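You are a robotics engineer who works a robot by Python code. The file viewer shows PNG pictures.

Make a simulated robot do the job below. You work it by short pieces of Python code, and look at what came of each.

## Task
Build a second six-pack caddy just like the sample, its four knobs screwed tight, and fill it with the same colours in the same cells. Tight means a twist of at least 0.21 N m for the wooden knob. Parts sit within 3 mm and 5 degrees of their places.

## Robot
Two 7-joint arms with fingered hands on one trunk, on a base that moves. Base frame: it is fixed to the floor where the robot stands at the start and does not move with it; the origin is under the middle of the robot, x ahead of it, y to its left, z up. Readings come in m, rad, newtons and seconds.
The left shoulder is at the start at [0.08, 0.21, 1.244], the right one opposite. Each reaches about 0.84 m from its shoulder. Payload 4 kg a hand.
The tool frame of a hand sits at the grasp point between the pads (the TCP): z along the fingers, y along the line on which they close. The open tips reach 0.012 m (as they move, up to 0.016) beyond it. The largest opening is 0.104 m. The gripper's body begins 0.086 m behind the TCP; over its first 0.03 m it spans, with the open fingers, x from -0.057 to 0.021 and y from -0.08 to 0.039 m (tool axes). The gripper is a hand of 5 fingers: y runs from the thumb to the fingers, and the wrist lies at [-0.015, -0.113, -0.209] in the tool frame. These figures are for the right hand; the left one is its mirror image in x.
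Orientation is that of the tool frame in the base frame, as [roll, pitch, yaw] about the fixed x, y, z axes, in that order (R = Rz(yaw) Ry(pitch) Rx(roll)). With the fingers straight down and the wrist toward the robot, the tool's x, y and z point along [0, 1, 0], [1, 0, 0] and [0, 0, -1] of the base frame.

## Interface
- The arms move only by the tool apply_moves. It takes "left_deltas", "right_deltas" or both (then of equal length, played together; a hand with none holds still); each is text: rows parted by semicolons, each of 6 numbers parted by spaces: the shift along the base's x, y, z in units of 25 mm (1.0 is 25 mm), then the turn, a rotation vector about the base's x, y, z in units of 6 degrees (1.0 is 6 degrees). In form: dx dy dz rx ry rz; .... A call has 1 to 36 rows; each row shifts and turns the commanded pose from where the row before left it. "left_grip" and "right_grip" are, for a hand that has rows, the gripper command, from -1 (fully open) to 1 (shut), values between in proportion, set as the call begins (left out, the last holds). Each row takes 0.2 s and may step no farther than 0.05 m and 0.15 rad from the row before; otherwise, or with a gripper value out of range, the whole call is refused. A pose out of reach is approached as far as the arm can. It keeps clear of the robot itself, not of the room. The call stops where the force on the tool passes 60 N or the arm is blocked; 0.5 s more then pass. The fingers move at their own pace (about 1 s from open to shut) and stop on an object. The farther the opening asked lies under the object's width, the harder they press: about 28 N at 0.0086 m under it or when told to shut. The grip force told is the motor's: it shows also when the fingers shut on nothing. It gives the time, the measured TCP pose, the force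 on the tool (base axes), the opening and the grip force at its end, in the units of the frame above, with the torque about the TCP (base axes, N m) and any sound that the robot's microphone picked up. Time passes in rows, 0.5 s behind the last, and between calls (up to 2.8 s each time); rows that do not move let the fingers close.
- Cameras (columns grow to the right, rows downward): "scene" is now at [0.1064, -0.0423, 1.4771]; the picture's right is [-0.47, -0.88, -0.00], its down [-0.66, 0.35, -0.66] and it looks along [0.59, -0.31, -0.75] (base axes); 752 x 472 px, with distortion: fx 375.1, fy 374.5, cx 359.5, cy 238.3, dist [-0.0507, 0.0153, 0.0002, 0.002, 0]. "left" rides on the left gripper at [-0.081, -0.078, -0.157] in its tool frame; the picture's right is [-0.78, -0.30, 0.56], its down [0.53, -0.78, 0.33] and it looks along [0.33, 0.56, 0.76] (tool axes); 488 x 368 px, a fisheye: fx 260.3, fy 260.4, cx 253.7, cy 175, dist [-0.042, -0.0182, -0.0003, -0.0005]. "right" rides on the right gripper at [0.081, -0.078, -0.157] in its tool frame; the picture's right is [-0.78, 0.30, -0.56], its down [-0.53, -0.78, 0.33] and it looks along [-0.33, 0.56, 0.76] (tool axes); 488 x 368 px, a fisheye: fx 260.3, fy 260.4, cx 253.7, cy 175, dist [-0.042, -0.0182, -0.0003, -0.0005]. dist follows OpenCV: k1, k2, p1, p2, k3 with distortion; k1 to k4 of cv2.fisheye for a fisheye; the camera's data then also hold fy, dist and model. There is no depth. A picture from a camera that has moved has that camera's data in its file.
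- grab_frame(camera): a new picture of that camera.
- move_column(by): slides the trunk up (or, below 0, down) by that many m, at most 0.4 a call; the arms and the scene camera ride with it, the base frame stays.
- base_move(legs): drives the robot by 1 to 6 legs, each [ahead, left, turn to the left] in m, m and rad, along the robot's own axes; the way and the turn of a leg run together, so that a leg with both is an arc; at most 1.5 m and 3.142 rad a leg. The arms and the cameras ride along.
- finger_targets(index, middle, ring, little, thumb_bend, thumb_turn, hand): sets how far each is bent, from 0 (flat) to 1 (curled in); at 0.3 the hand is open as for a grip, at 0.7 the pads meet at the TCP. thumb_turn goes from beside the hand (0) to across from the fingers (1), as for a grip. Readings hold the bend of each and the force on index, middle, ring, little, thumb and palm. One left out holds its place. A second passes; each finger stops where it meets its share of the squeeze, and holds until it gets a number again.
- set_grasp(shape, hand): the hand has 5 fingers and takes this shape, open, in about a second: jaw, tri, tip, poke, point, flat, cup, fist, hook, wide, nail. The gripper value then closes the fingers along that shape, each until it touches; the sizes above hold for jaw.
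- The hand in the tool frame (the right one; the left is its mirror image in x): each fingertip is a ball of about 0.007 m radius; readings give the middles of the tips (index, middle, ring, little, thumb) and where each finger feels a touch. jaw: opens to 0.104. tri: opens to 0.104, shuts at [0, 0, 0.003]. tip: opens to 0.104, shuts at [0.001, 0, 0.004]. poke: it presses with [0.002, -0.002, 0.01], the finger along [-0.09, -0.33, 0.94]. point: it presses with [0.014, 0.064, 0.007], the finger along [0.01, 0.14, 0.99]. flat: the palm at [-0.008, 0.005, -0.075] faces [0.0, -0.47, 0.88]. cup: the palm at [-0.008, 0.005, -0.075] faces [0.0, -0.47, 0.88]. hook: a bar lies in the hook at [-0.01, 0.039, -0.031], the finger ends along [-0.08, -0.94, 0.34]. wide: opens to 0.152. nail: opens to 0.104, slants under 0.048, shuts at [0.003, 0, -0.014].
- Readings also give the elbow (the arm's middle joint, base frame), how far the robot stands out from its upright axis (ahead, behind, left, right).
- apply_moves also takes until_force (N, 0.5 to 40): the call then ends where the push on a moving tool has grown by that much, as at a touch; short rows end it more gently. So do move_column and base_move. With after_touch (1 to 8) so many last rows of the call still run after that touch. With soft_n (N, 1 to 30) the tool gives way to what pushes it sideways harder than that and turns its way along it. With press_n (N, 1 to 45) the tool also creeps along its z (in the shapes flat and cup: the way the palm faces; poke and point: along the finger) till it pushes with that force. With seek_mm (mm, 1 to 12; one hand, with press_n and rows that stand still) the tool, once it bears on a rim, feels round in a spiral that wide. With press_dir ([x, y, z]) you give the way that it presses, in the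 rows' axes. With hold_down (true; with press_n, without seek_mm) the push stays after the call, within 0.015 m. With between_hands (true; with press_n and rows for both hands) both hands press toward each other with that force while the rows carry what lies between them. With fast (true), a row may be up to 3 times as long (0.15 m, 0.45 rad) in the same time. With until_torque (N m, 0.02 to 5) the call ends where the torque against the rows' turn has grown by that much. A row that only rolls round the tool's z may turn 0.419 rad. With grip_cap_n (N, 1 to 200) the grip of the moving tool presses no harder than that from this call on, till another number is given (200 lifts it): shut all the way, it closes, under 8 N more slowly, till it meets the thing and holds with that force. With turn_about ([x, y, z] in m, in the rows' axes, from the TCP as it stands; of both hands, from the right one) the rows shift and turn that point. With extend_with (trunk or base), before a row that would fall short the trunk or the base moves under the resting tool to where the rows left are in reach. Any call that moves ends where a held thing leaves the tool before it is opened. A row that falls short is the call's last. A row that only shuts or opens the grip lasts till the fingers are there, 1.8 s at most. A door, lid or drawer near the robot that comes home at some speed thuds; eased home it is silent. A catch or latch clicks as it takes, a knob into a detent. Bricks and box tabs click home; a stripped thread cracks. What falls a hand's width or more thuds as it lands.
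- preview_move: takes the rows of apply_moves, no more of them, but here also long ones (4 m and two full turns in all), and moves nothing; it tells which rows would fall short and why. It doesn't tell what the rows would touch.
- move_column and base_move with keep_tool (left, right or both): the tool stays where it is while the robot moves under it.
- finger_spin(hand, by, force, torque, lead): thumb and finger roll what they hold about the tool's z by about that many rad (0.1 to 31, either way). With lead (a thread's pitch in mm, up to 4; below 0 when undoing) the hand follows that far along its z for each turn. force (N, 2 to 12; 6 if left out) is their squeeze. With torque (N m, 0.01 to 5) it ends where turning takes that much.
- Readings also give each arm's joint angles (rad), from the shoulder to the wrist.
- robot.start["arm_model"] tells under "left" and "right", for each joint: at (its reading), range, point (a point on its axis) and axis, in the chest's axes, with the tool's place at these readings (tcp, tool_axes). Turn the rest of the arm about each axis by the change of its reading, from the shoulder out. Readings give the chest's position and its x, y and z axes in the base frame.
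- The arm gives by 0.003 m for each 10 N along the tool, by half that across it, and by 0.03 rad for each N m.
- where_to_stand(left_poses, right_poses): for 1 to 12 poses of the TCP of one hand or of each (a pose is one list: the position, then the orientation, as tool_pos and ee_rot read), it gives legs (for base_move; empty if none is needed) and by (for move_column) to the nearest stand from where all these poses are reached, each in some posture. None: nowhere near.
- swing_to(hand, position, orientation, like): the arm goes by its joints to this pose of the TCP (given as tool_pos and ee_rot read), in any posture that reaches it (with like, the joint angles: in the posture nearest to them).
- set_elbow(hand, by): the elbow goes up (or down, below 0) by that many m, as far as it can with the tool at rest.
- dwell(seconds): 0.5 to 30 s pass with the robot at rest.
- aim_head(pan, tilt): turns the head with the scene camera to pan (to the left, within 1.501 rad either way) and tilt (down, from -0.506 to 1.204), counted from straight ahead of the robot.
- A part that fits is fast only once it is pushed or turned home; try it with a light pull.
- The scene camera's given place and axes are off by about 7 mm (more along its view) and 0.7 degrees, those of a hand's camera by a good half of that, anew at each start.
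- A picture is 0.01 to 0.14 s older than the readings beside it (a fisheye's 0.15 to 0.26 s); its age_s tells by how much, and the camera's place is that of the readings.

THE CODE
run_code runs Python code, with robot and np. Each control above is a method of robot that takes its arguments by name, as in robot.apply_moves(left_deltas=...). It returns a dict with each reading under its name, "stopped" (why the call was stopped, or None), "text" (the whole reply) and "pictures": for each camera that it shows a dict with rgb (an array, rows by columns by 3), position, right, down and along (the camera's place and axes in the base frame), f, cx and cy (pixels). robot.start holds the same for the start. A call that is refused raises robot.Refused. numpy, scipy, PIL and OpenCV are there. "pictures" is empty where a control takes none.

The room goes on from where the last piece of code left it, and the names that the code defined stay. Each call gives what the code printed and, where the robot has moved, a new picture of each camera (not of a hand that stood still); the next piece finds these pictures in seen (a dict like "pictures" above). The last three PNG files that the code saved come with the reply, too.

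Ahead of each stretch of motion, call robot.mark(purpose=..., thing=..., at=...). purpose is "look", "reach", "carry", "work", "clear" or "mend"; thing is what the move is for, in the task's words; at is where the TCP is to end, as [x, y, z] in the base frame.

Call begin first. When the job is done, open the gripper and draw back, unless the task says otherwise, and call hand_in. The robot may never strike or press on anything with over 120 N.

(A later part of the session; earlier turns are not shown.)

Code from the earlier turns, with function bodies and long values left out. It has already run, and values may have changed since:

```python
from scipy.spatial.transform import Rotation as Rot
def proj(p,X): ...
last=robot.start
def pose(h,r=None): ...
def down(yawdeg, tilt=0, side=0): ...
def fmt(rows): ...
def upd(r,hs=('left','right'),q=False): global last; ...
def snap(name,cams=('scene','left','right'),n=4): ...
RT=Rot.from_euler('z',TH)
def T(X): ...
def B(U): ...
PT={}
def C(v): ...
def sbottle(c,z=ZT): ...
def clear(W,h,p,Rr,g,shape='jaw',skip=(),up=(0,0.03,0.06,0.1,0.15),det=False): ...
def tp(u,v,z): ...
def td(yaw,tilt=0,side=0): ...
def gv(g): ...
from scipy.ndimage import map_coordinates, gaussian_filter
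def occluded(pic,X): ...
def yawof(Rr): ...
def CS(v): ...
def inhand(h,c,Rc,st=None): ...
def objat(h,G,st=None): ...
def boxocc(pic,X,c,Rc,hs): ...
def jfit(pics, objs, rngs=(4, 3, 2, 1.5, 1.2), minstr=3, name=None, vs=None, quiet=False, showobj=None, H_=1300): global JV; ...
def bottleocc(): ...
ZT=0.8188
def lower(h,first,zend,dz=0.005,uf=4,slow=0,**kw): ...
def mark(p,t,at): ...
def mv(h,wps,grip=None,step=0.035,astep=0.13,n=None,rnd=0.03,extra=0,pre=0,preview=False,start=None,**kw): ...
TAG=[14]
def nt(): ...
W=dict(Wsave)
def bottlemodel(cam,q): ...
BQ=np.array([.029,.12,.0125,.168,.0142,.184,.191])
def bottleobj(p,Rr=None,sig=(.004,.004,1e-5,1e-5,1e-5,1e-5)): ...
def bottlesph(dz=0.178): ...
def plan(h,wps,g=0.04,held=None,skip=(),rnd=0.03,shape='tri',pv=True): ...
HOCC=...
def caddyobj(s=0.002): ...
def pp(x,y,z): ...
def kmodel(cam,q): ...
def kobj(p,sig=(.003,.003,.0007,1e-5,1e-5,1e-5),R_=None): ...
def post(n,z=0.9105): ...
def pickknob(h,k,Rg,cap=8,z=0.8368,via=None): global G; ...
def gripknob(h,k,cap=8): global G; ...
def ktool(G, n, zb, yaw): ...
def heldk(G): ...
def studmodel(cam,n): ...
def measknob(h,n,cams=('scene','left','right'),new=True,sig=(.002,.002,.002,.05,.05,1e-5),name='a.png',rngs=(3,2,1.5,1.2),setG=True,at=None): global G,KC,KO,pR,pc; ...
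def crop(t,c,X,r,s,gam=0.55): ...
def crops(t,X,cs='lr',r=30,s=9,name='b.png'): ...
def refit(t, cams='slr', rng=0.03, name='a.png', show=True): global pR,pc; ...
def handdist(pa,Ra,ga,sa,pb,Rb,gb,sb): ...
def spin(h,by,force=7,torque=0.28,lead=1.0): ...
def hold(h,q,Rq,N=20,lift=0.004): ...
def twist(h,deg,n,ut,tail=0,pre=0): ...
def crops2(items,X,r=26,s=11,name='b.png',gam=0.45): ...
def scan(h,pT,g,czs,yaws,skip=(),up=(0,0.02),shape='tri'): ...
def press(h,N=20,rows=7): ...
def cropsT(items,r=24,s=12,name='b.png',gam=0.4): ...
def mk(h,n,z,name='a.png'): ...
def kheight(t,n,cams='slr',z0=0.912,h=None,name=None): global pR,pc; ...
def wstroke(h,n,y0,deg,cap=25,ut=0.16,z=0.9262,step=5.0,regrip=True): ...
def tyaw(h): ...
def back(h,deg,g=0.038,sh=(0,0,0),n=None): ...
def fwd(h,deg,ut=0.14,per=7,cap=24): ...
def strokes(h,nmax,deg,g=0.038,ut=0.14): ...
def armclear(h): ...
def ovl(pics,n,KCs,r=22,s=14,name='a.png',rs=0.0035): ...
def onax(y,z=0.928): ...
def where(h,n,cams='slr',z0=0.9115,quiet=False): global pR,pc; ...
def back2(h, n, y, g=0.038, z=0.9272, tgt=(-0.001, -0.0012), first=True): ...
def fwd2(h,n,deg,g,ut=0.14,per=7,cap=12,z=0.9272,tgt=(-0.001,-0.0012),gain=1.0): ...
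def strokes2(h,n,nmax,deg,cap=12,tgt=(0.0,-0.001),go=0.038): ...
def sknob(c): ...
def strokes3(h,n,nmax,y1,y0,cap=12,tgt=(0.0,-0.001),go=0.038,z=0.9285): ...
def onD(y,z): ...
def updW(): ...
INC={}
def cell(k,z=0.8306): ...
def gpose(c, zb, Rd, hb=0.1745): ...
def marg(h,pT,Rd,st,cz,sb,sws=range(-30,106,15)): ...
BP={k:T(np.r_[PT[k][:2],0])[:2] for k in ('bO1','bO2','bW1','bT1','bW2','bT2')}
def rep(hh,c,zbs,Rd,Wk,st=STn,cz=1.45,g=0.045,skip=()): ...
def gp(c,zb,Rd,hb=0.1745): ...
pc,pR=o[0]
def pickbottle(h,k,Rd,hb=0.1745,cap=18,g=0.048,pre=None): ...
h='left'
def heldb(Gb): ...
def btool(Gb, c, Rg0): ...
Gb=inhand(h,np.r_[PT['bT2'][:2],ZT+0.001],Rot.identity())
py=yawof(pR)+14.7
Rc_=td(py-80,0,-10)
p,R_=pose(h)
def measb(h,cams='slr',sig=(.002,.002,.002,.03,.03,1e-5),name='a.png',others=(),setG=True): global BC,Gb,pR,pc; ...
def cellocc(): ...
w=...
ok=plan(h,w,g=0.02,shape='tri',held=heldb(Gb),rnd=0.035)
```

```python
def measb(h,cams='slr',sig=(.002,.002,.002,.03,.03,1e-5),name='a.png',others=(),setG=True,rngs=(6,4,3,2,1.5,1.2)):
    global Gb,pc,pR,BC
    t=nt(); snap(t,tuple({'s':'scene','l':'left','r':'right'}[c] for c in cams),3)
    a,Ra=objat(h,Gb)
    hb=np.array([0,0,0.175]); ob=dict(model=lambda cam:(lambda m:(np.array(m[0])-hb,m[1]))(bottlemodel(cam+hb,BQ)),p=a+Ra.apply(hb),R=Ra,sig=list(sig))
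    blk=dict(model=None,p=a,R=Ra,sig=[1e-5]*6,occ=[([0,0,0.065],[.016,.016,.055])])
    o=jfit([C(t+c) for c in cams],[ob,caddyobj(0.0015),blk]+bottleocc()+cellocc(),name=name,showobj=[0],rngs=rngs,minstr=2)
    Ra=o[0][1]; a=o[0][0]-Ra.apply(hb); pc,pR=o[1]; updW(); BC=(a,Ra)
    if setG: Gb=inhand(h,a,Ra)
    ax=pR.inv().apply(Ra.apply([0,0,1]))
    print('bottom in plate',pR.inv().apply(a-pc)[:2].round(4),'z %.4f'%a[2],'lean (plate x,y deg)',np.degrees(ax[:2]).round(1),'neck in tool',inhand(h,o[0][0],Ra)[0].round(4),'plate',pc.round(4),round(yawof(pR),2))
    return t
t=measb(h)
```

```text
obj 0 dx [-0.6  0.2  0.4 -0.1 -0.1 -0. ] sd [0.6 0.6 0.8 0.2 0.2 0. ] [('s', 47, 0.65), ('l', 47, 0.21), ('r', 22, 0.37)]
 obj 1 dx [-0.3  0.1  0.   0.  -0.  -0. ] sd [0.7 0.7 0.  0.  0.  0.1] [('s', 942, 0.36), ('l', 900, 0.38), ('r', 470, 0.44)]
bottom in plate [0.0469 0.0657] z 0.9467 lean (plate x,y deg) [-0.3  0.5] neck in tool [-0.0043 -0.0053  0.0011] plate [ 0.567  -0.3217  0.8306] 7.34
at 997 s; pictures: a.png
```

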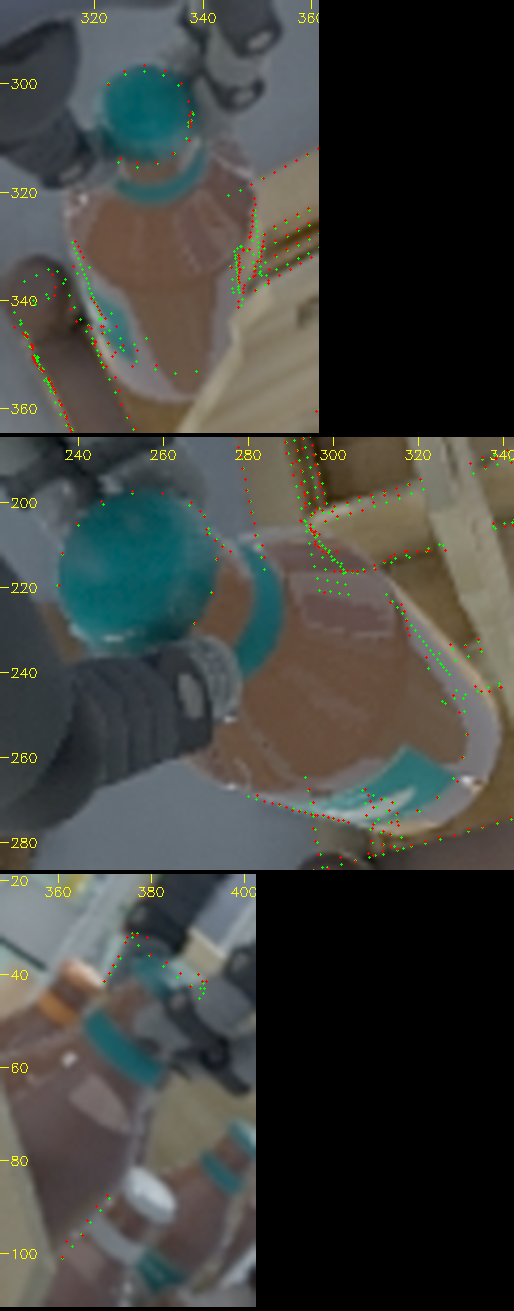

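```python
def measb(h,cams='slr',sig=(.002,.002,.002,.03,.03,1e-5),name='a.png',setG=True,span=6.0,new=True):
    global Gb,pc,pR,BC
    t=nt() if new else str(TAG[0])
    if new: snap(t,tuple({'s':'scene','l':'left','r':'right'}[c] for c in cams),3)
    pics=[C(t+c) for c in cams]
    a,Ra=objat(h,Gb); hb=np.array([0,0,0.175]); nk=a+Ra.apply(hb)
    if span>0:
        pre=[]
        for pic in pics:
            g=gaussian_filter(pic['rgb'].astype(float),(0.7,0.7,0)); gy,gx=np.gradient(g,axis=(0,1))
            P,Tn=bottlemodel(Ra.inv().apply(pic['position']-a),BQ); P=np.array(P); Tn=np.array(Tn); k=P[:,2]<0.13; P=P[k]; Tn=Tn[k]
            ok=~occluded(pic,a+Ra.apply(P))
            for bc,bh in HOCC: ok&=~boxocc(pic,a+Ra.apply(P),pc+pR.apply(bc),pR,np.array(bh))
            if ok.sum()>3: pre.append((pic,gx,gy,P[ok]-hb,Tn[ok]))
        def score(R_):
            s=0
            for pic,gx,gy,P,Tn in pre:
                X=nk+R_.apply(P); uv=proj(pic,X); tt=proj(pic,X+R_.apply(Tn)*1e-3)-uv; tt/=np.linalg.norm(tt,axis=1,keepdims=True)+1e-12
                i=np.clip(uv[:,1].round().astype(int),0,gx.shape[0]-1); j=np.clip(uv[:,0].round().astype(int),0,gx.shape[1]-1)
                s+=np.minimum(np.linalg.norm(-gx[i,j]*tt[:,1:2]+gy[i,j]*tt[:,0:1],axis=1),14).sum()
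            return s
        cand=sorted([(score(Rot.from_rotvec(np.radians([x,y,0]))*Ra),x,y) for x in np.arange(-span,span+.01,0.3) for y in np.arange(-span,span+.01,0.3)])[::-1]
        print('coarse',[tuple(np.round(c,1).tolist()) for c in cand[:4]])
        Ra=Rot.from_rotvec(np.radians([cand[0][1],cand[0][2],0]))*Ra; a=nk-Ra.apply(hb)
    ob=dict(model=lambda cam:(lambda m:(np.array(m[0])-hb,m[1]))(bottlemodel(cam+hb,BQ)),p=nk,R=Ra,sig=list(sig))
    blk=dict(model=None,p=a,R=Ra,sig=[1e-5]*6,occ=[([0,0,0.065],[.016,.016,.055])])
    o=jfit(pics,[ob,caddyobj(0.0015),blk]+bottleocc()+cellocc(),name=name,showobj=[0],rngs=(3,2,1.5,1.2),minstr=2)
    Ra=o[0][1]; a=o[0][0]-Ra.apply(hb); pc,pR=o[1]; updW(); BC=(a,Ra)
    if setG: Gb=inhand(h,a,Ra)
    ax=pR.inv().apply(Ra.apply([0,0,1]))
    print('bottom in plate',pR.inv().apply(a-pc)[:2].round(4),'z %.4f'%a[2],'lean (plate x,y deg)',np.degrees(ax[:2]).round(1),'neck in tool',inhand(h,o[0][0],Ra)[0].round(4),'plate',pc.round(4),round(yawof(pR),2))
    return t
print(last['t'],h,last['left_tool_pos'],last['left_finger_gap'])
t=measb(h)
```

```text
996.5 left [0.6098, -0.2529, 1.122] 0.0161
coarse [(1188.6, 1.5, 3.6), (1179.5, 1.5, 3.0), (1171.0, 1.5, 3.9), (1162.3, 1.2, 2.4)]
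 obj 0 dx [-0.9 -0.   0.7 -0.1 -0.2 -0. ] sd [0.7 0.6 0.8 0.2 0.2 0. ] [('s', 50, 0.32), ('l', 58, 0.18), ('r', 14, 0.44)]
 obj 1 dx [-0.1  0.   0.   0.  -0.   0. ] sd [0.7 0.7 0.  0.  0.  0.1] [('s', 939, 0.34), ('l', 901, 0.38), ('r', 472, 0.44)]
bottom in plate [0.0364 0.0713] z 0.9477 lean (plate x,y deg) [ 2.9 -1.2] neck in tool [-0.005  -0.0059  0.0005] plate [ 0.567  -0.3217  0.8306] 7.36
at 997 s; pictures: a.png
```

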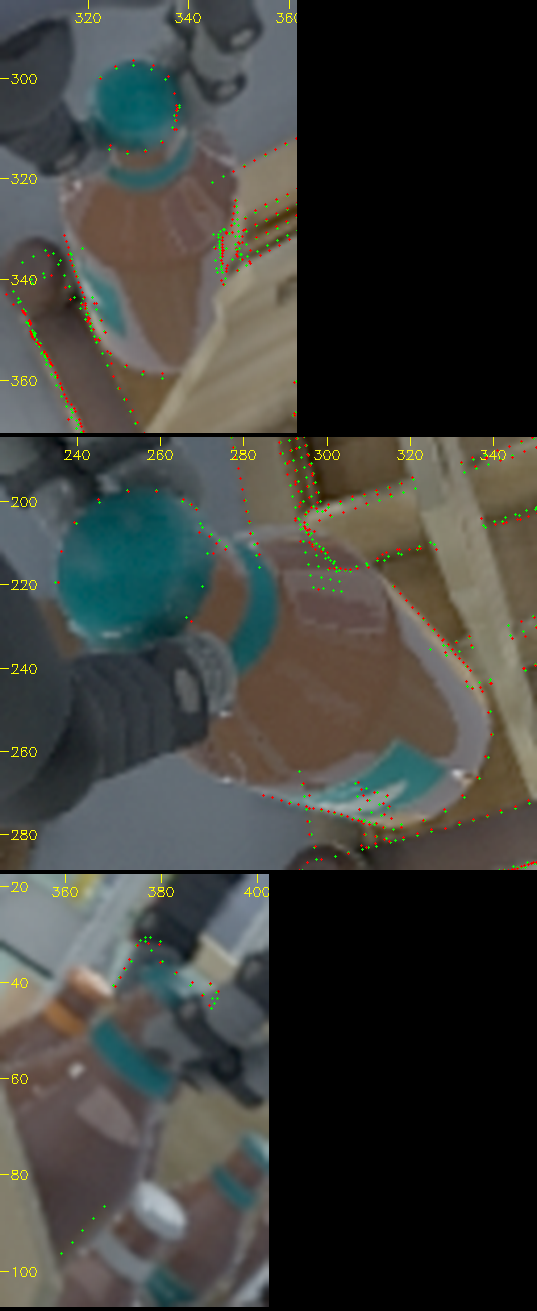

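```python
p,R_=pose(h)
tg=btool(Gb,pp(0.036,0.0675,0.918),R_)
ok=plan(h,[tg],g=0.02,shape='tri',held=heldb(Gb))
if ok:
    r=mv(h,[tg],step=0.012,astep=0.03,extra=1)
    t=measb(h,span=3)
```

```text
hand clear [(28, 'chandle', 3), (138, 'bW2', 3), (145, 'kA', 3), (145, 'kB', 3)] of 4
held clear [(4, 'chandle', 3), (12, 'cp9', 3), (13, 'kB', 0), (24, 'cp4', 3)]
arm clear [(205, 'chandle'), (224, 'sampleB'), (233, 'sampleH')] end q [-1.19 -0.23  0.67  2.14  0.52 -1.37 -0.34] elbow [0.39 0.18 1.16]
1 every row is in reach
t 997.6 stopped: None
  left pos [ 0.6005 -0.2537  1.092 ] rot [3.109 0.13  0.302] F [0.4, 0.7, -4.4] T [-0.03, -0.04, 0.03] gap 0.0158 gf 17.5 ff [7.6, 10.9, 0.0, 0.0, 16.2, 0.1]
coarse [(765.5, -0.6, -0.3), (757.3, -0.9, -0.3), (745.8, -0.9, -1.2), (744.3, -0.6, -0.9)]
 obj 0 dx [-0.6  0.2 -1.3 -0.4 -0.1 -0. ] sd [0.7 0.6 0.8 0.2 0.3 0. ] [('s', 39, 0.24), ('l', 36, 0.27), ('r', 19, 0.66)]
 obj 1 dx [ 0.7 -0.4  0.   0.  -0.  -0. ] sd [0.7 0.7 0.  0.  0.  0.1] [('s', 881, 0.34), ('l', 864, 0.37), ('r', 462, 0.41)]
bottom in plate [0.0357 0.0655] z 0.9157 lean (plate x,y deg) [-0.3  1.1] neck in tool [-0.0051 -0.0064  0.0018] plate [ 0.5677 -0.322   0.8306] 7.33
at 998 s; pictures: scene, left, a.png
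```

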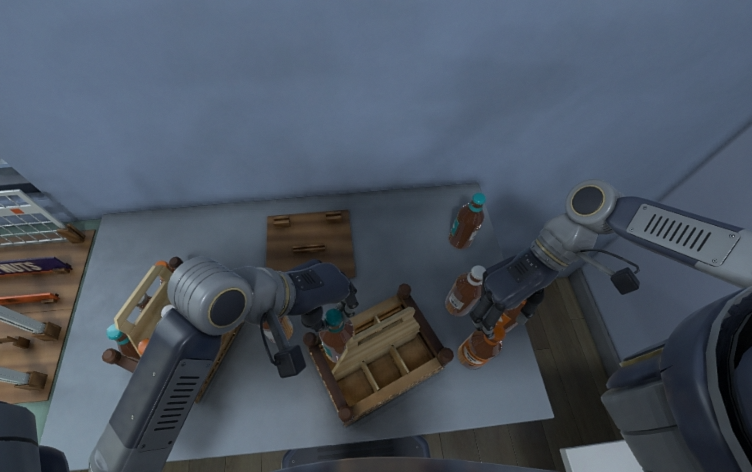

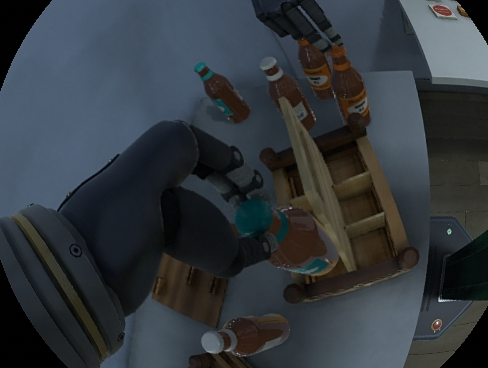

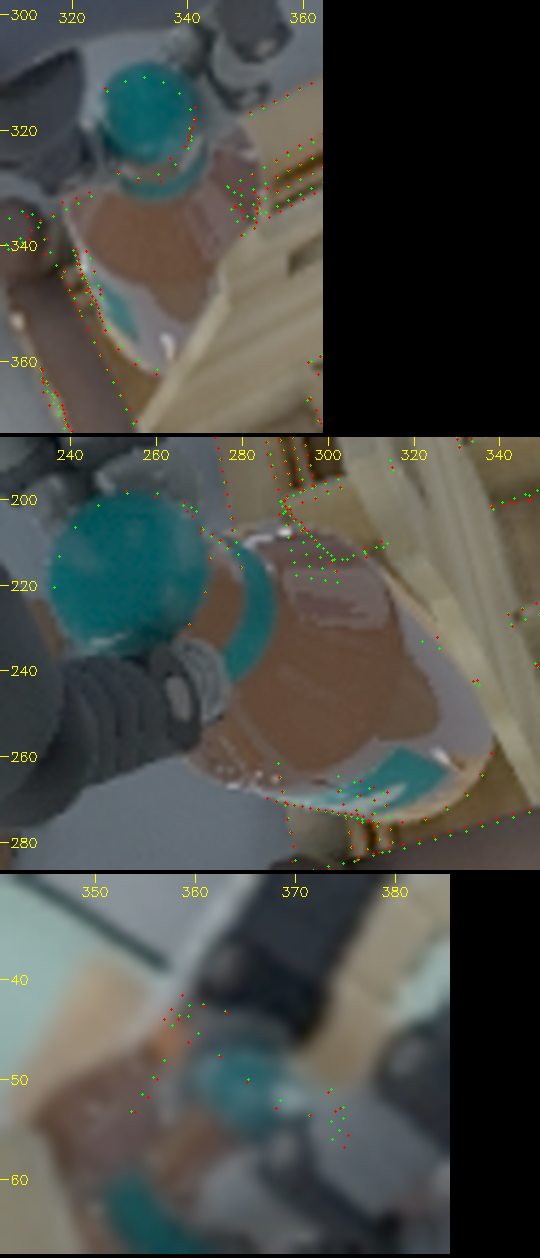

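```python
def insert(h,k,corr_=None,uf=2.5):
    p,R_=pose(h); a=BC[0]; c=cell(k); d=np.r_[(c-a)[:2],0] if corr_ is None else pR.apply(np.r_[corr_,0])
    dz=a[2]-0.8306
    r=lower(h,(p+d+[0,0,-0.002],R_),p[2]-dz-0.005,dz=0.005,uf=uf)
    went=p[2]-pose(h)[0][2]; print('went %.4f of %.4f'%(went,dz),r.get(h+'_touch'),[l for l in r['text'].split('\n') if 'reach' in l or 'sound' in l or 'hear' in l])
    return dz-went
rest=insert(h,'FL',corr_=(-0.0005,0.0015))
```

```text
t 1001.8 stopped: stopped in row 19 (left hand): the force on the tool changed by as much as was asked; the commanded pose now lies on the row's line, as far along as the tool got
  left pos [ 0.5975 -0.2538  1.0109] rot [3.109 0.13  0.302] F [0.1, 1.1, -3.4] T [0.02, 0.02, 0.01] gap 0.0162 gf 18.2 ff [8.2, 12.5, 0.1, 0.0, 17.0, 0.1]
went 0.0811 of 0.0851 [[-0.0072, 0.0096, 0.0036], [0.0047, 0.01, 0.0075], None, None, [-0.0005, -0.0159, 0.0036]] []
at 1002 s; pictures: scene, left
```

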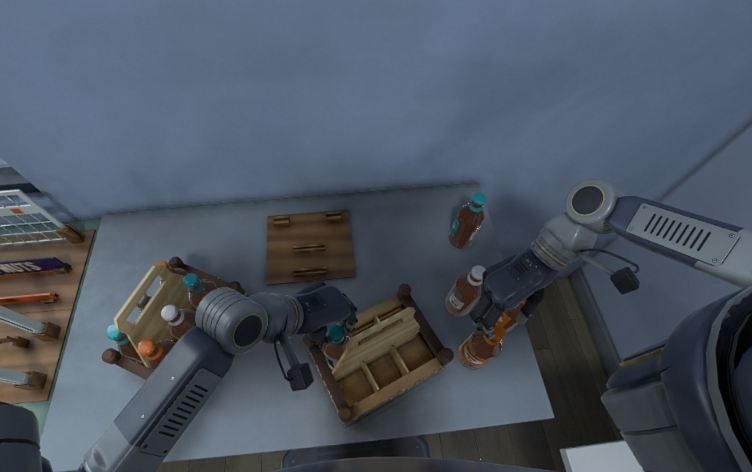

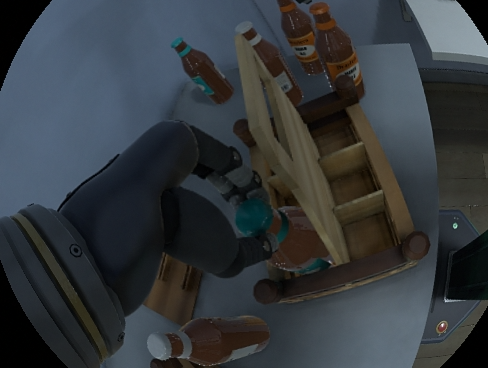

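```python
p,R_=pose(h); mark('clear','teal bottle',p+[0,0,0.045])
INC['FL']='teal'; updW()
RdL=down(-58,0,-9); hv=gp(BP['bW2'],ZT+0.05,RdL)
w=[(p+[0,0,0.05],R_),(hv[0]+[0,0,0.012],hv[1]),(hv[0]-[0,0,0.008],hv[1])]
ok=plan(h,w,g=0.046,shape='tri',rnd=0.015)
if ok:
    r=upd(robot.apply_moves(left_deltas=fmt([np.zeros(6)]),left_grip=gv(0.046)),(h,))
    mark('reach','white bottle',gp(BP['bW2'],ZT,RdL)[0])
    if max(r[h+'_finger forces'])<1.5:
        r=mv(h,w,rnd=0.015,step=0.03)
        t=nt(); snap(t)
        o=jfit([C(t+c) for c in 'slr'],[caddyobj(0.002),bottleobj(np.r_[PT['bW2'][:2],ZT+0.001]),bottleobj(cell('FL'),sig=(.003,.003,.002,.01,.01,1e-5))],name='a.png',showobj=[1,2],rngs=(3,2,1.5,1.2),minstr=2)
        pc,pR=o[0]; updW(); print(pc,yawof(pR),T(o[1][0]),BP['bW2'],'FL',pR.inv().apply(o[2][0]-pc).round(4))
```

```text
hand clear [(2, 'bcFL', 0), (22, 'bW2', 22), (26, 'chandle', 0), (63, 'kB', 0)] of 23
arm clear [(138, 'sampleH'), (143, 'chandle'), (174, 'sampleB')] end q [-1.08 -0.03  1.26  1.82  0.68 -1.65 -1.02] elbow [0.41 0.12 1.15]
8 every row is in reach
t 1003.3 stopped: None
  left pos [ 0.5979 -0.2537  1.0105] rot [3.109 0.13  0.302] F [-0.6, 0.4, 0.1] T [-0.01, -0.01, 0.03] gap 0.0462 gf 0.1 ff [0.1, 0.1, 0.1, 0.0, 0.0, 0.0]
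t 1006.4 stopped: None
  left pos [ 0.7051 -0.1436  1.0405] rot [-3.141  0.155  0.299] F [0.5, -0.3, -0.6] T [0.01, -0.02, 0.01] gap 0.0462 gf 0.1 ff [0.1, 0.0, 0.0, 0.0, 0.0, 0.0]
 obj 0 dx [ 1.1 -0.3  0.   0.   0.  -0.1] sd [0.7 0.6 0.  0.  0.  0.1] [('s', 974, 0.36), ('l', 1017, 0.4), ('r', 533, 0.46)]
 obj 1 dx [ 0.3  2.  -0.   0.   0.   0. ] sd [0.7 0.7 0.  0.  0.  0. ] [('s', 72, 0.25), ('l', 54, 0.6), ('r', 30, 0.58)]
 obj 2 dx [ 1.3  1.5 -0.4  0.4 -0.3  0. ] sd [0.8 1.1 0.6 0.3 0.2 0. ] [('s', 37, 0.41), ('l', 46, 0.23), ('r', 8, 0.22)]
[ 0.5688 -0.3221  0.8306] 7.258721172981427 [0.7147 0.0422 0.8198] [0.7149 0.0402] FL [ 0.0354  0.0696 -0.0005]
at 1006 s; pictures: scene, left, a.png
```

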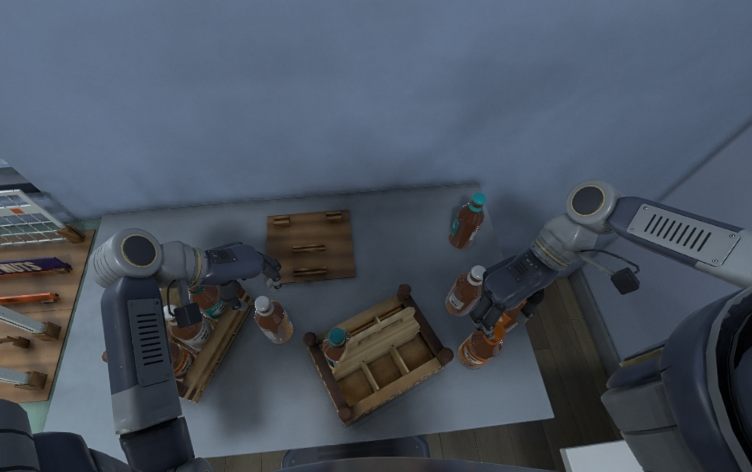

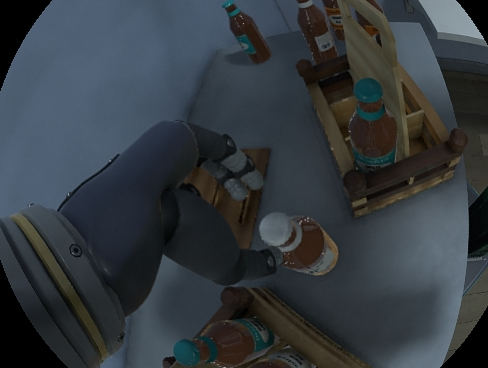

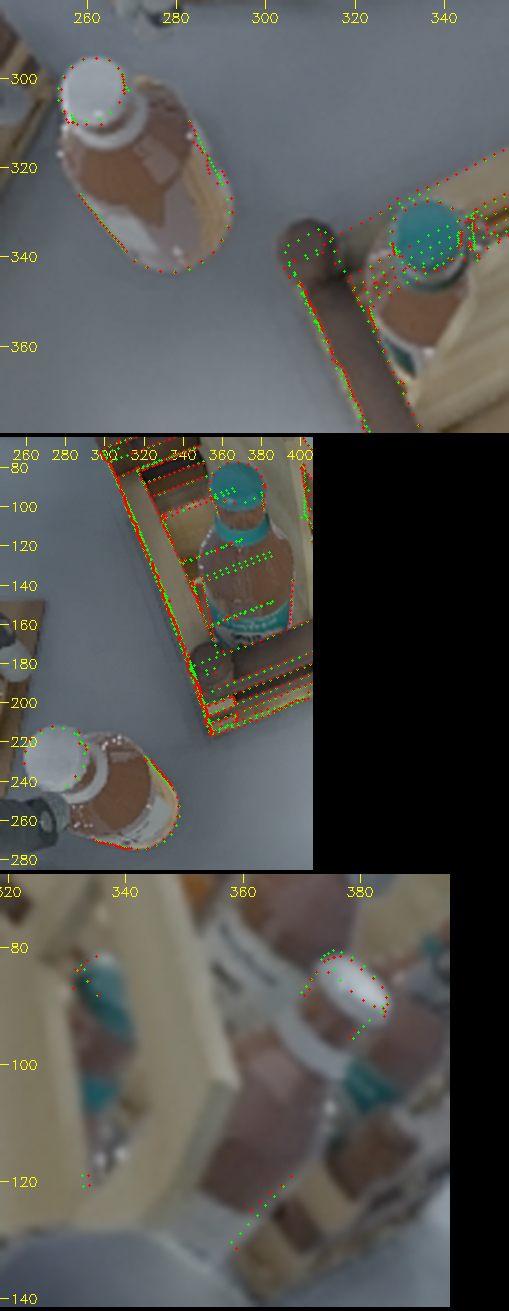

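```python
def setbp(k,x): BP[k]=T(x)[:2]; PT[k]=np.r_[x[:2],PT[k][2:]]; W[k]=sbottle(BP[k])
setbp('bW2',o[1][0])
ok=pickbottle(h,'bW2',RdL,g=0.046)
if ok:
    Gb=inhand(h,np.r_[PT['bW2'][:2],ZT+0.001],Rot.identity()); py=yawof(pR)+14.7
    Rc_=td(py-82,0,-9); p,R_=pose(h)
    w=[(p+[0,0,0.035],R_),btool(Gb,pp(0.155,0.12,0.90),Rc_),btool(Gb,pp(0.135,0.015,0.925),Rc_),btool(Gb,pp(0.07,0.0,0.925),Rc_)]
    ok=plan(h,w,g=0.02,shape='tri',held=heldb(Gb),rnd=0.03)
```

```text
hand clear [(6, 'bW2', 5), (59, 'kB', 5), (74, 'sampleB', 5), (92, 'sample', 5)] of 6
arm clear [(102, 'sampleH'), (144, 'sampleB'), (178, 'bW2')] end q [-1.09 -0.13  1.18  1.71  0.76 -1.48 -1.04] elbow [0.4  0.14 1.15]
2 every row is in reach
t 1007.5 stopped: None
  left pos [ 0.7003 -0.1389  0.9966] rot [-3.139  0.156  0.299] F [0.5, 0.1, -0.7] T [-0.03, 0.02, 0.0] gap 0.0462 gf 0.1 ff [0.0, 0.1, 0.0, 0.1, 0.1, 0.1]
neck in tool [-0.0006  0.0011  0.0024]
t 1009.0 stopped: None
  left pos [ 0.7004 -0.1398  0.9991] rot [-3.141  0.155  0.301] F [-0.2, -0.6, 0.3] T [0.01, -0.02, 0.02] gap 0.0214 gf 12.5 ff [7.3, 5.6, 0.0, 0.1, 12.0, 0.0]
[[-0.0072, 0.0099, 0.0041], [0.0059, 0.0123, 0.0038], None, None, [0.0002, -0.0144, 0.0025]] [[-0.0095, 0.0141, 0.0043], [0.0086, 0.0158, 0.0038], [0.0, -0.0192, 0.0026]]
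hand clear [(55, 'chandle', 27), (58, 'kB', 0), (75, 'sampleB', 0), (84, 'bcFL', 27)] of 28
held clear [(18, 'bcFL', 27), (31, 'cp5', 27), (32, 'cp4', 26), (32, 'kB', 12)]
arm clear [(104, 'sampleH'), (143, 'chandle'), (145, 'sampleB')] end q [-1.46  0.25  1.1   1.93  0.29 -1.62 -0.59] elbow [0.43 0.04 1.16]
10 every row is in reach
at 1009 s; pictures: scene, left
```

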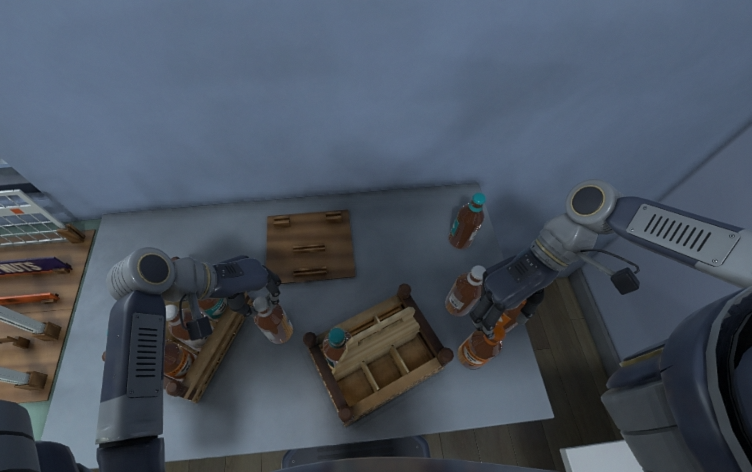

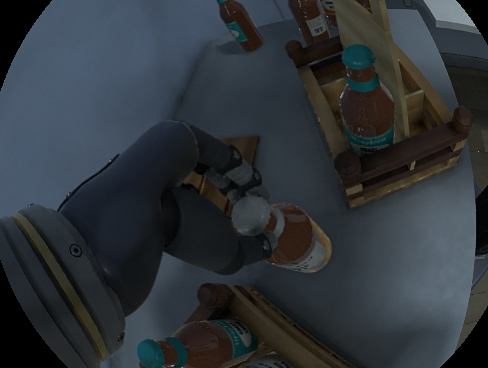

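```python
if ok:
    mark('carry','white bottle',btool(Gb,cell('FM'),Rc_)[0])
    r=mv(h,w,step=0.026,rnd=0.03,extra=1)
    print(r['left_joint angles'],r['left_elbow'],r.get('left_touch'),[l for l in r['text'].split('\n') if 'reach' in l])
    t=measb(h,cams='sl',sig=(.0012,.0012,.0015,.03,.03,1e-5))
```

```text
t 1012.2 stopped: None
  left pos [ 0.6386 -0.3136  1.1034] rot [-3.141  0.154  0.274] F [0.2, -0.6, -4.2] T [-0.01, 0.0, 0.0] gap 0.0183 gf 17.7 ff [8.5, 7.2, 0.0, 0.0, 14.1, 0.1]
[-1.456, 0.236, 1.1, 1.939, 0.3, -1.616, -0.583] [0.4236, -0.0618, 1.1567] [[-0.0069, 0.0106, 0.0039], [0.0063, 0.0119, 0.005], None, None, [-0.0008, -0.0122, 0.0034]] []
coarse [(890.6, 1.2, 2.1), (884.0, 0.9, 1.5), (876.4, 0.9, 1.8), (859.7, 1.2, 1.8)]
 obj 0 dx [-0.1  0.7 -0.5 -0.3  0.   0. ] sd [0.8 0.7 1.1 0.3 0.3 0. ] [('s', 37, 0.31), ('l', 53, 0.23)]
 obj 1 dx [ 0.1 -0.  -0.  -0.  -0.  -0. ] sd [0.8 0.8 0.  0.  0.  0.1] [('s', 864, 0.36), ('l', 656, 0.23)]
bottom in plate [0.0657 0.0029] z 0.9237 lean (plate x,y deg) [ 1.9 -1.1] neck in tool [0.0021 0.0005 0.0045] plate [ 0.5689 -0.3221  0.8306] 7.22
at 1012 s; pictures: scene, left, a.png
```

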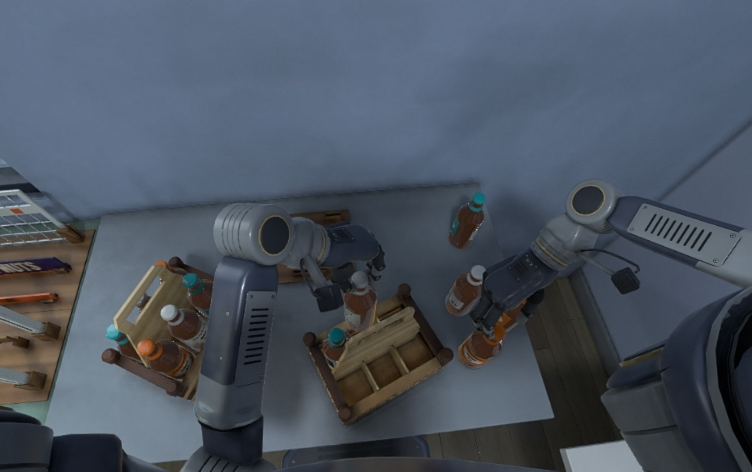

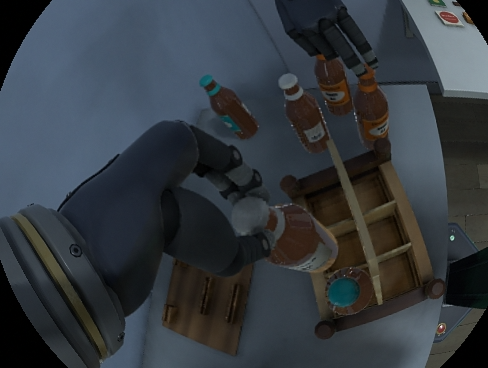

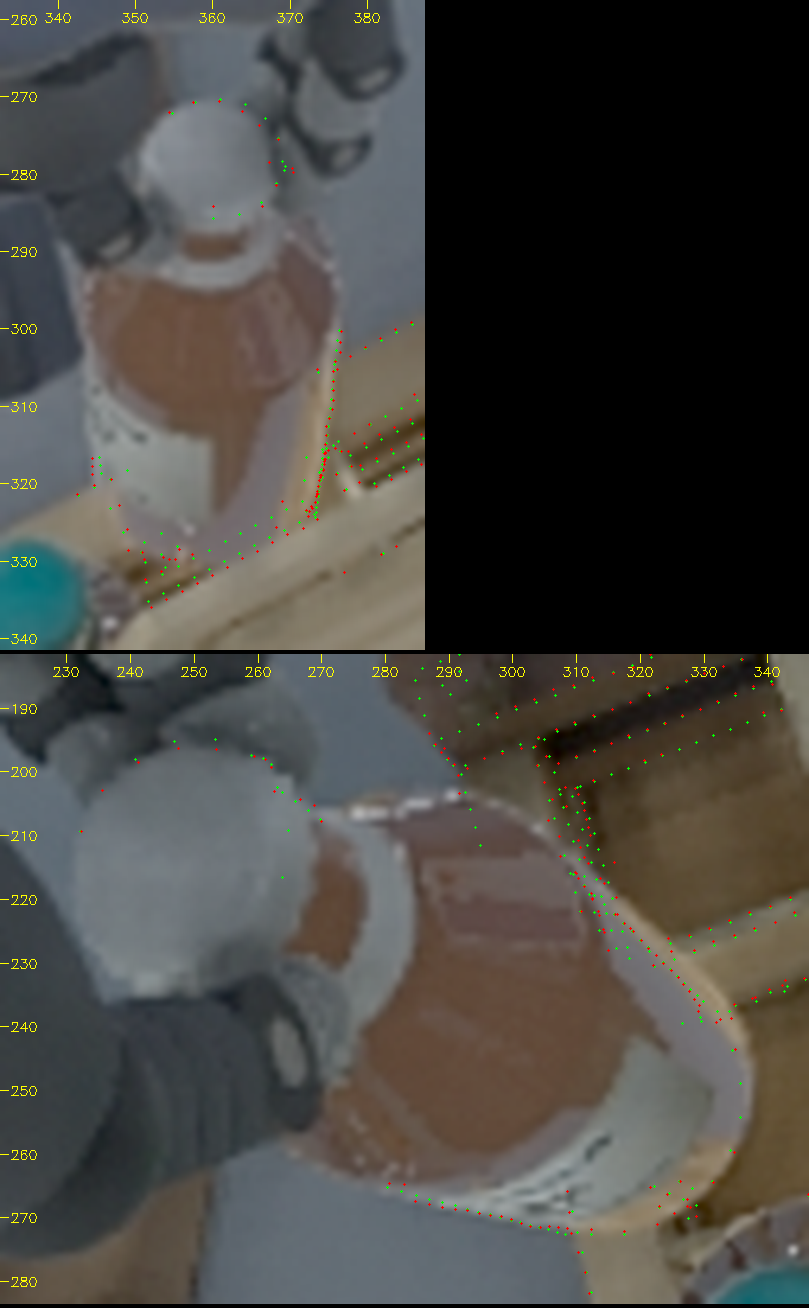

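```python
p,R_=pose(h)
tg=btool(Gb,pp(0.0355,0.0,0.906),R_); mid=btool(Gb,pp(0.042,0.0,0.917),R_)
ok=plan(h,[mid,tg],g=0.02,shape='tri',held=heldb(Gb),rnd=0.008)
fin=btool(Gb,cell('FM'),R_); print(clear(W,h,T(fin[0]),RT.inv()*fin[1],0.044,'tri',det=True,up=(0,0.03,0.06)))
if ok:
    r=mv(h,[mid,tg],step=0.011,astep=0.03,extra=1,rnd=0.008)
    t=measb(h,cams='sl',sig=(.001,.001,.001,.015,.015,1e-5),span=1.5)
```

```text
hand clear [(20, 'chandle', 5), (64, 'bcFL', 5), (138, 'kB', 5), (138, 'kC', 5)] of 6
held clear [(3, 'chandle', 5), (10, 'bcFL', 5), (14, 'cp4', 5), (14, 'cp5', 5)]
arm clear [(153, 'chandle'), (199, 'bcFL'), (218, 'sampleB')] end q [-1.68 -0.01  1.06  1.99  0.36 -1.4  -0.33] elbow [0.42 0.12 1.15]
2 every row is in reach
[(11, 'bcFL'), (17, 'chandle'), (67, 'kC'), (73, 'kB')]
t 1014.3 stopped: None
  left pos [ 0.6021 -0.3158  1.0849] rot [3.118 0.134 0.27 ] F [-0.3, 0.7, -4.9] T [-0.02, 0.01, 0.0] gap 0.0183 gf 18.1 ff [8.8, 6.5, 0.0, 0.1, 14.1, 0.1]
coarse [(217.9, 1.2, 1.5), (211.1, 0.6, 0.0), (210.7, 0.9, 0.9), (209.1, 0.9, 1.2)]
 obj 0 dx [-0.  -0.   0.1 -0.4  0.1  0. ] sd [0.7 0.7 0.9 0.4 0.8 0. ] [('s', 12, 0.97), ('l', 25, 0.25)]
 obj 1 dx [-0.7  0.8 -0.  -0.  -0.  -0. ] sd [0.8 0.7 0.  0.  0.  0.1] [('s', 794, 0.35), ('l', 563, 0.36)]
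bottom in plate [0.0294 0.0039] z 0.9054 lean (plate x,y deg) [ 2.1 -1. ] neck in tool [0.0021 0.0005 0.0044] plate [ 0.5681 -0.3214  0.8306] 7.2
at 1014 s; pictures: scene, left, a.png
```

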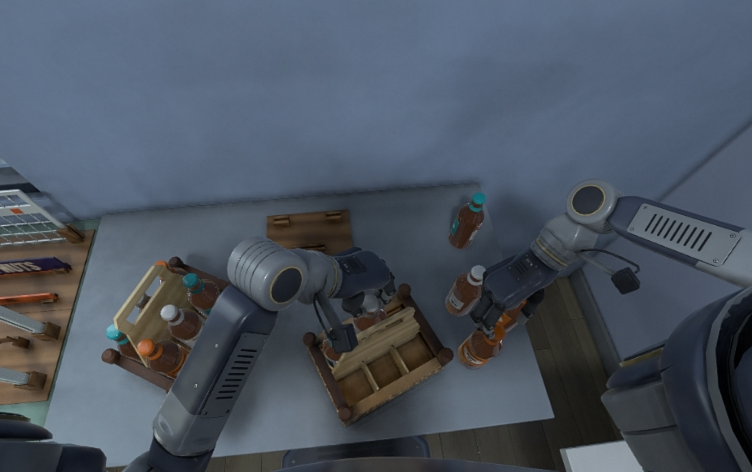

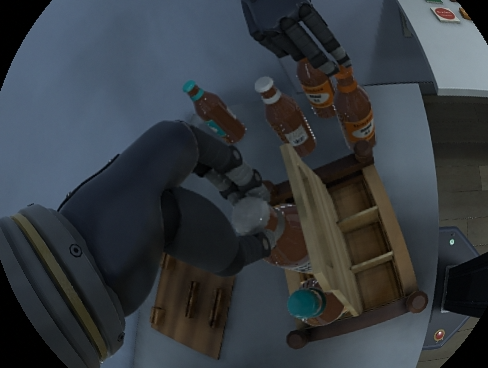

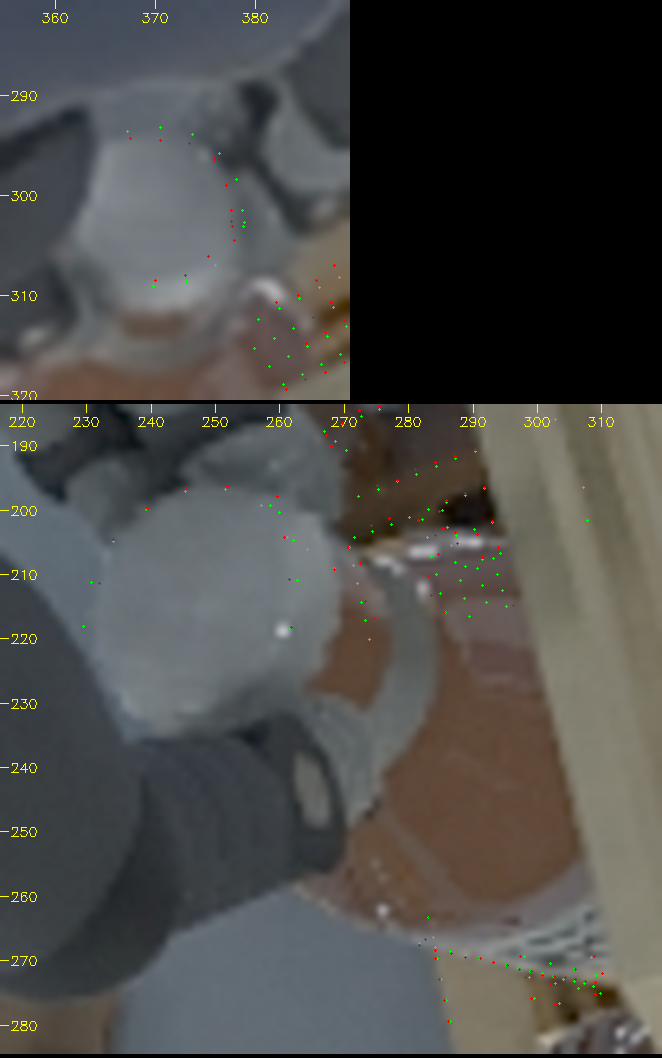

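```python
rest=insert(h,'FM',corr_=(0.0008,-0.002))
```

```text
t 1018.3 stopped: stopped in row 17 (left hand): the force on the tool changed by as much as was asked; the commanded pose now lies on the row's line, as far along as the tool got
  left pos [ 0.6039 -0.3184  1.0105] rot [3.118 0.127 0.27 ] F [-0.8, -0.3, -3.4] T [0.0, -0.03, 0.0] gap 0.0183 gf 18.4 ff [9.3, 6.7, 0.0, 0.0, 14.5, 0.0]
went 0.0744 of 0.0748 [[-0.0074, 0.0099, 0.0041], [0.0058, 0.0125, 0.005], None, None, [0.0004, -0.0134, 0.0031]] []
at 1018 s; pictures: scene, left
```

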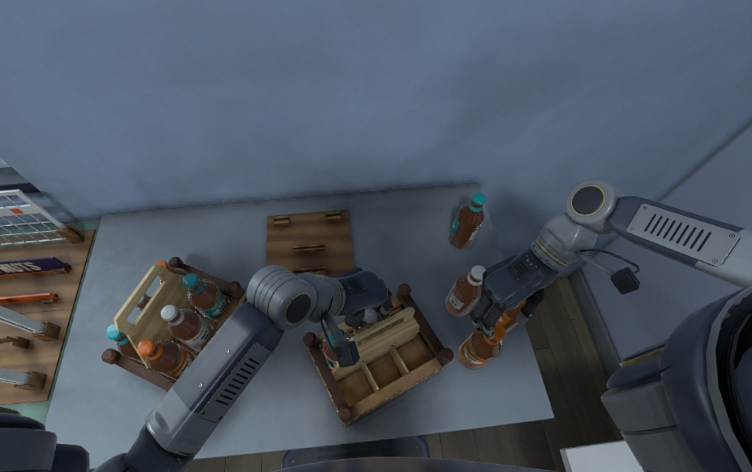

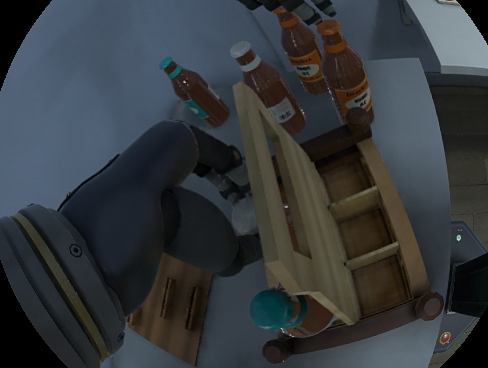

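```python
p,R_=pose(h); park=(tp(0.63,0.05,1.15),td(-58)); mark('clear','white bottle',park[0])
INC['FM']='white'; updW()
w=[(p+[0,0,0.04]+pR.apply([0.002,0,0]),R_),(p+[0,0,0.10]+pR.apply([0.015,0.02,0]),R_),park]
ok=plan(h,w,g=0.042,shape='tri',rnd=0.025)
if ok:
    r=upd(robot.apply_moves(left_deltas=fmt([np.zeros(6)]),left_grip=gv(0.042)),(h,))
    if max(r[h+'_finger forces'])<1.5:
        r=mv(h,w,rnd=0.025,step=0.03)
        t=nt(); snap(t)
        o=jfit([C(t+c) for c in 'slr'],[caddyobj(0.002),bottleobj(np.r_[PT['bO2'][:2],ZT+0.001]),bottleobj(cell('FM'),sig=(.003,.003,.002,.01,.01,1e-5))],name='a.png',showobj=[1,2],rngs=(3,2,1.5,1.2),minstr=2)
        pc,pR=o[0]; updW(); print(pc,yawof(pR),T(o[1][0]),BP['bO2'],'FM',pR.inv().apply(o[2][0]-pc).round(4))
```

```text
hand clear [(3, 'bcFM', 0), (13, 'bcFL', 0), (20, 'chandle', 0), (66, 'kC', 0)] of 30
arm clear [(106, 'chandle'), (155, 'bcFL'), (178, 'bcFM')] end q [-1.08 -0.55  1.12  2.41  0.96 -1.55 -0.59] elbow [0.35 0.24 1.2 ]
10 every row is in reach
t 1019.8 stopped: None
  left pos [ 0.6036 -0.3182  1.0103] rot [3.115 0.128 0.27 ] F [1.0, 0.3, 0.2] T [-0.01, 0.0, 0.02] gap 0.0423 gf 0.0 ff [0.0, 0.1, 0.0, 0.1, 0.0, 0.0]
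t 1022.8 stopped: None
  left pos [ 0.6222 -0.1107  1.1498] rot [-3.139  0.003  0.298] F [0.7, -0.4, 0.0] T [-0.02, -0.02, 0.03] gap 0.0425 gf 0.1 ff [0.0, 0.0, 0.1, 0.0, 0.0, 0.0]
 obj 0 dx [-0.1 -0.7  0.   0.   0.   0.1] sd [0.7 0.6 0.  0.  0.  0.1] [('s', 949, 0.36), ('l', 919, 0.37), ('r', 524, 0.42)]
 obj 1 dx [-1.  -1.2 -0.  -0.   0.   0. ] sd [0.7 0.7 0.  0.  0.  0. ] [('s', 58, 0.49), ('l', 54, 0.57), ('r', 54, 0.87)]
 obj 2 dx [ 1.4  0.8  0.4  0.4 -0.1  0. ] sd [1.3 1.3 0.8 0.4 0.4 0. ] [('s', 33, 0.3), ('l', 36, 0.47), ('r', 11, 0.58)]
[ 0.5681 -0.3221  0.8306] 7.319158368885888 [ 0.6145 -0.3794  0.8198] [ 0.6151 -0.378 ] FM [0.0366 0.0012 0.0004]
at 1023 s; pictures: scene, left, a.png
```

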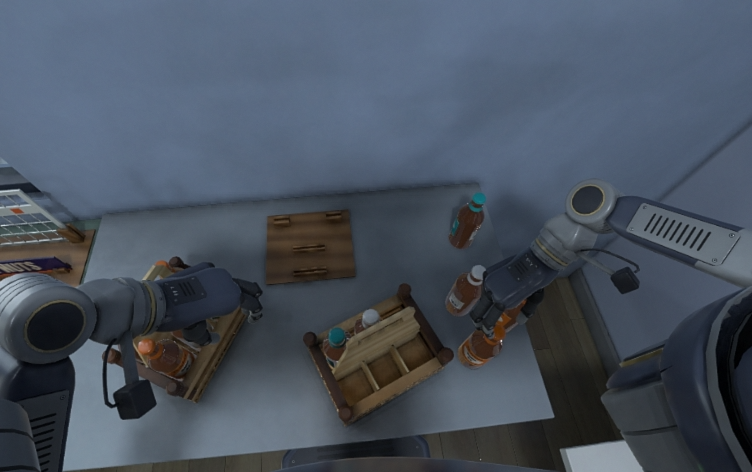

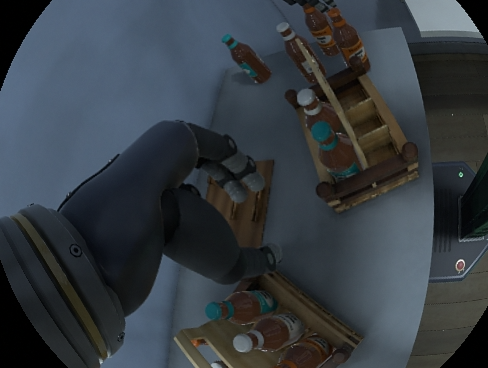

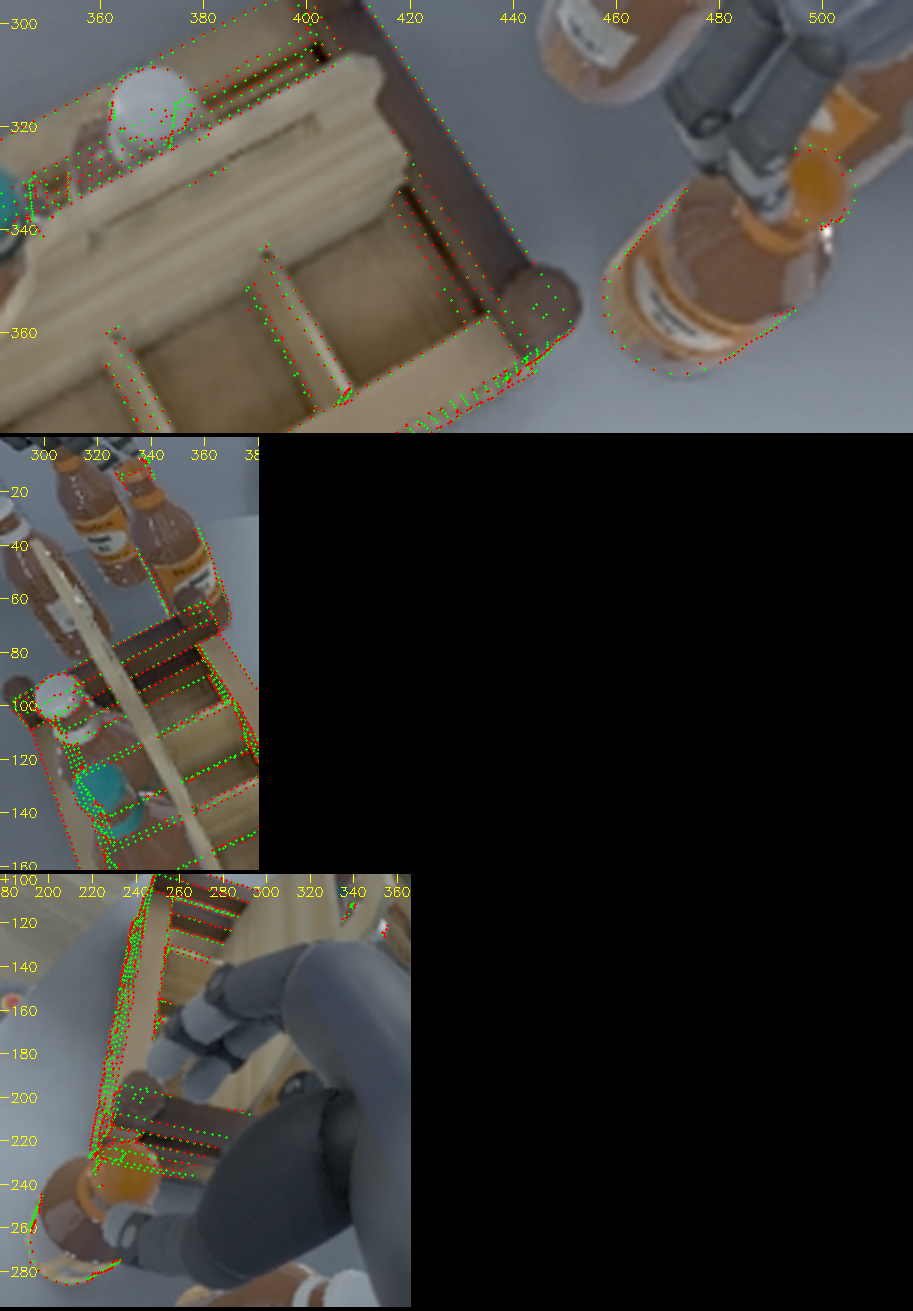

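```python
h='right'
setbp('bO2',(o[1][0]+np.r_[B(np.r_[BP['bO2'],0])[:2],o[1][0][2]])/2)
RdR=down(100,0,17)
mark('reach','orange bottle',gp(BP['bO2'],ZT,RdR)[0])
ok=pickbottle(h,'bO2',RdR,hb=0.174)
if ok:
    Gb=inhand(h,np.r_[PT['bO2'][:2],ZT+0.001],Rot.identity()); py=yawof(pR)+14.7
    Rc_=td(py+58,0,17); p,R_=pose(h)
    w=[(p+[0,0,0.075],R_),btool(Gb,pp(-0.06,-0.165,0.955),td(95,0,17)),btool(Gb,pp(0.05,-0.15,0.955),td(85,0,17)),btool(Gb,pp(0.058,-0.078,0.95),Rc_)]
    ok=plan(h,w,g=0.02,shape='tri',held=heldb(Gb),rnd=0.03)
```

```text
hand clear [(7, 'bO2', 5), (43, 'bW1', 5), (47, 'kD', 5), (49, 'bO1', 5)] of 6
arm clear [(142, 'bO1'), (162, 'bW1'), (178, 'bO2')] end q [ 1.34  1.21 -2.19  1.5   1.94 -1.21 -1.62] elbow [ 0.48 -0.59  1.36]
2 every row is in reach
t 1024.7 stopped: None
  right pos [ 0.5003 -0.5217  0.9983] rot [ 3.137 -0.297  3.061] F [0.3, -0.7, 0.1] T [-0.01, 0.02, 0.0] gap 0.0478 gf 0.0 ff [0.1, 0.0, 0.0, 0.0, 0.1, 0.0]
neck in tool [ 0.001  -0.0011  0.005 ]
t 1026.6 stopped: None
  right pos [ 0.5002 -0.5214  0.9984] rot [ 3.135 -0.297  3.062] F [0.2, 0.3, 0.3] T [0.02, -0.03, 0.01] gap 0.0205 gf 17.8 ff [7.1, 7.6, 0.0, 0.1, 14.2, 0.1]
[[0.0068, 0.0119, 0.004], [-0.0056, 0.0119, 0.0066], None, None, [0.0009, -0.0128, 0.0038]] [[0.0094, 0.0157, 0.0046], [-0.0088, 0.0155, 0.0027], [0.0003, -0.0173, 0.002]]
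hand clear [(43, 'bW1', 0), (48, 'kD', 0), (53, 'bO1', 0), (59, 'chandle', 32)] of 33
held clear [(14, 'kC', 32), (18, 'kD', 14), (24, 'bcFM', 32), (25, 'chandle', 31)]
arm clear [(143, 'bO1'), (163, 'bW1'), (221, 'bT1')] end q [ 0.97  1.42 -1.92  1.72  2.07 -0.94 -0.82] elbow [ 0.59 -0.57  1.41]
11 every row is in reach
at 1027 s; pictures: scene, right
```

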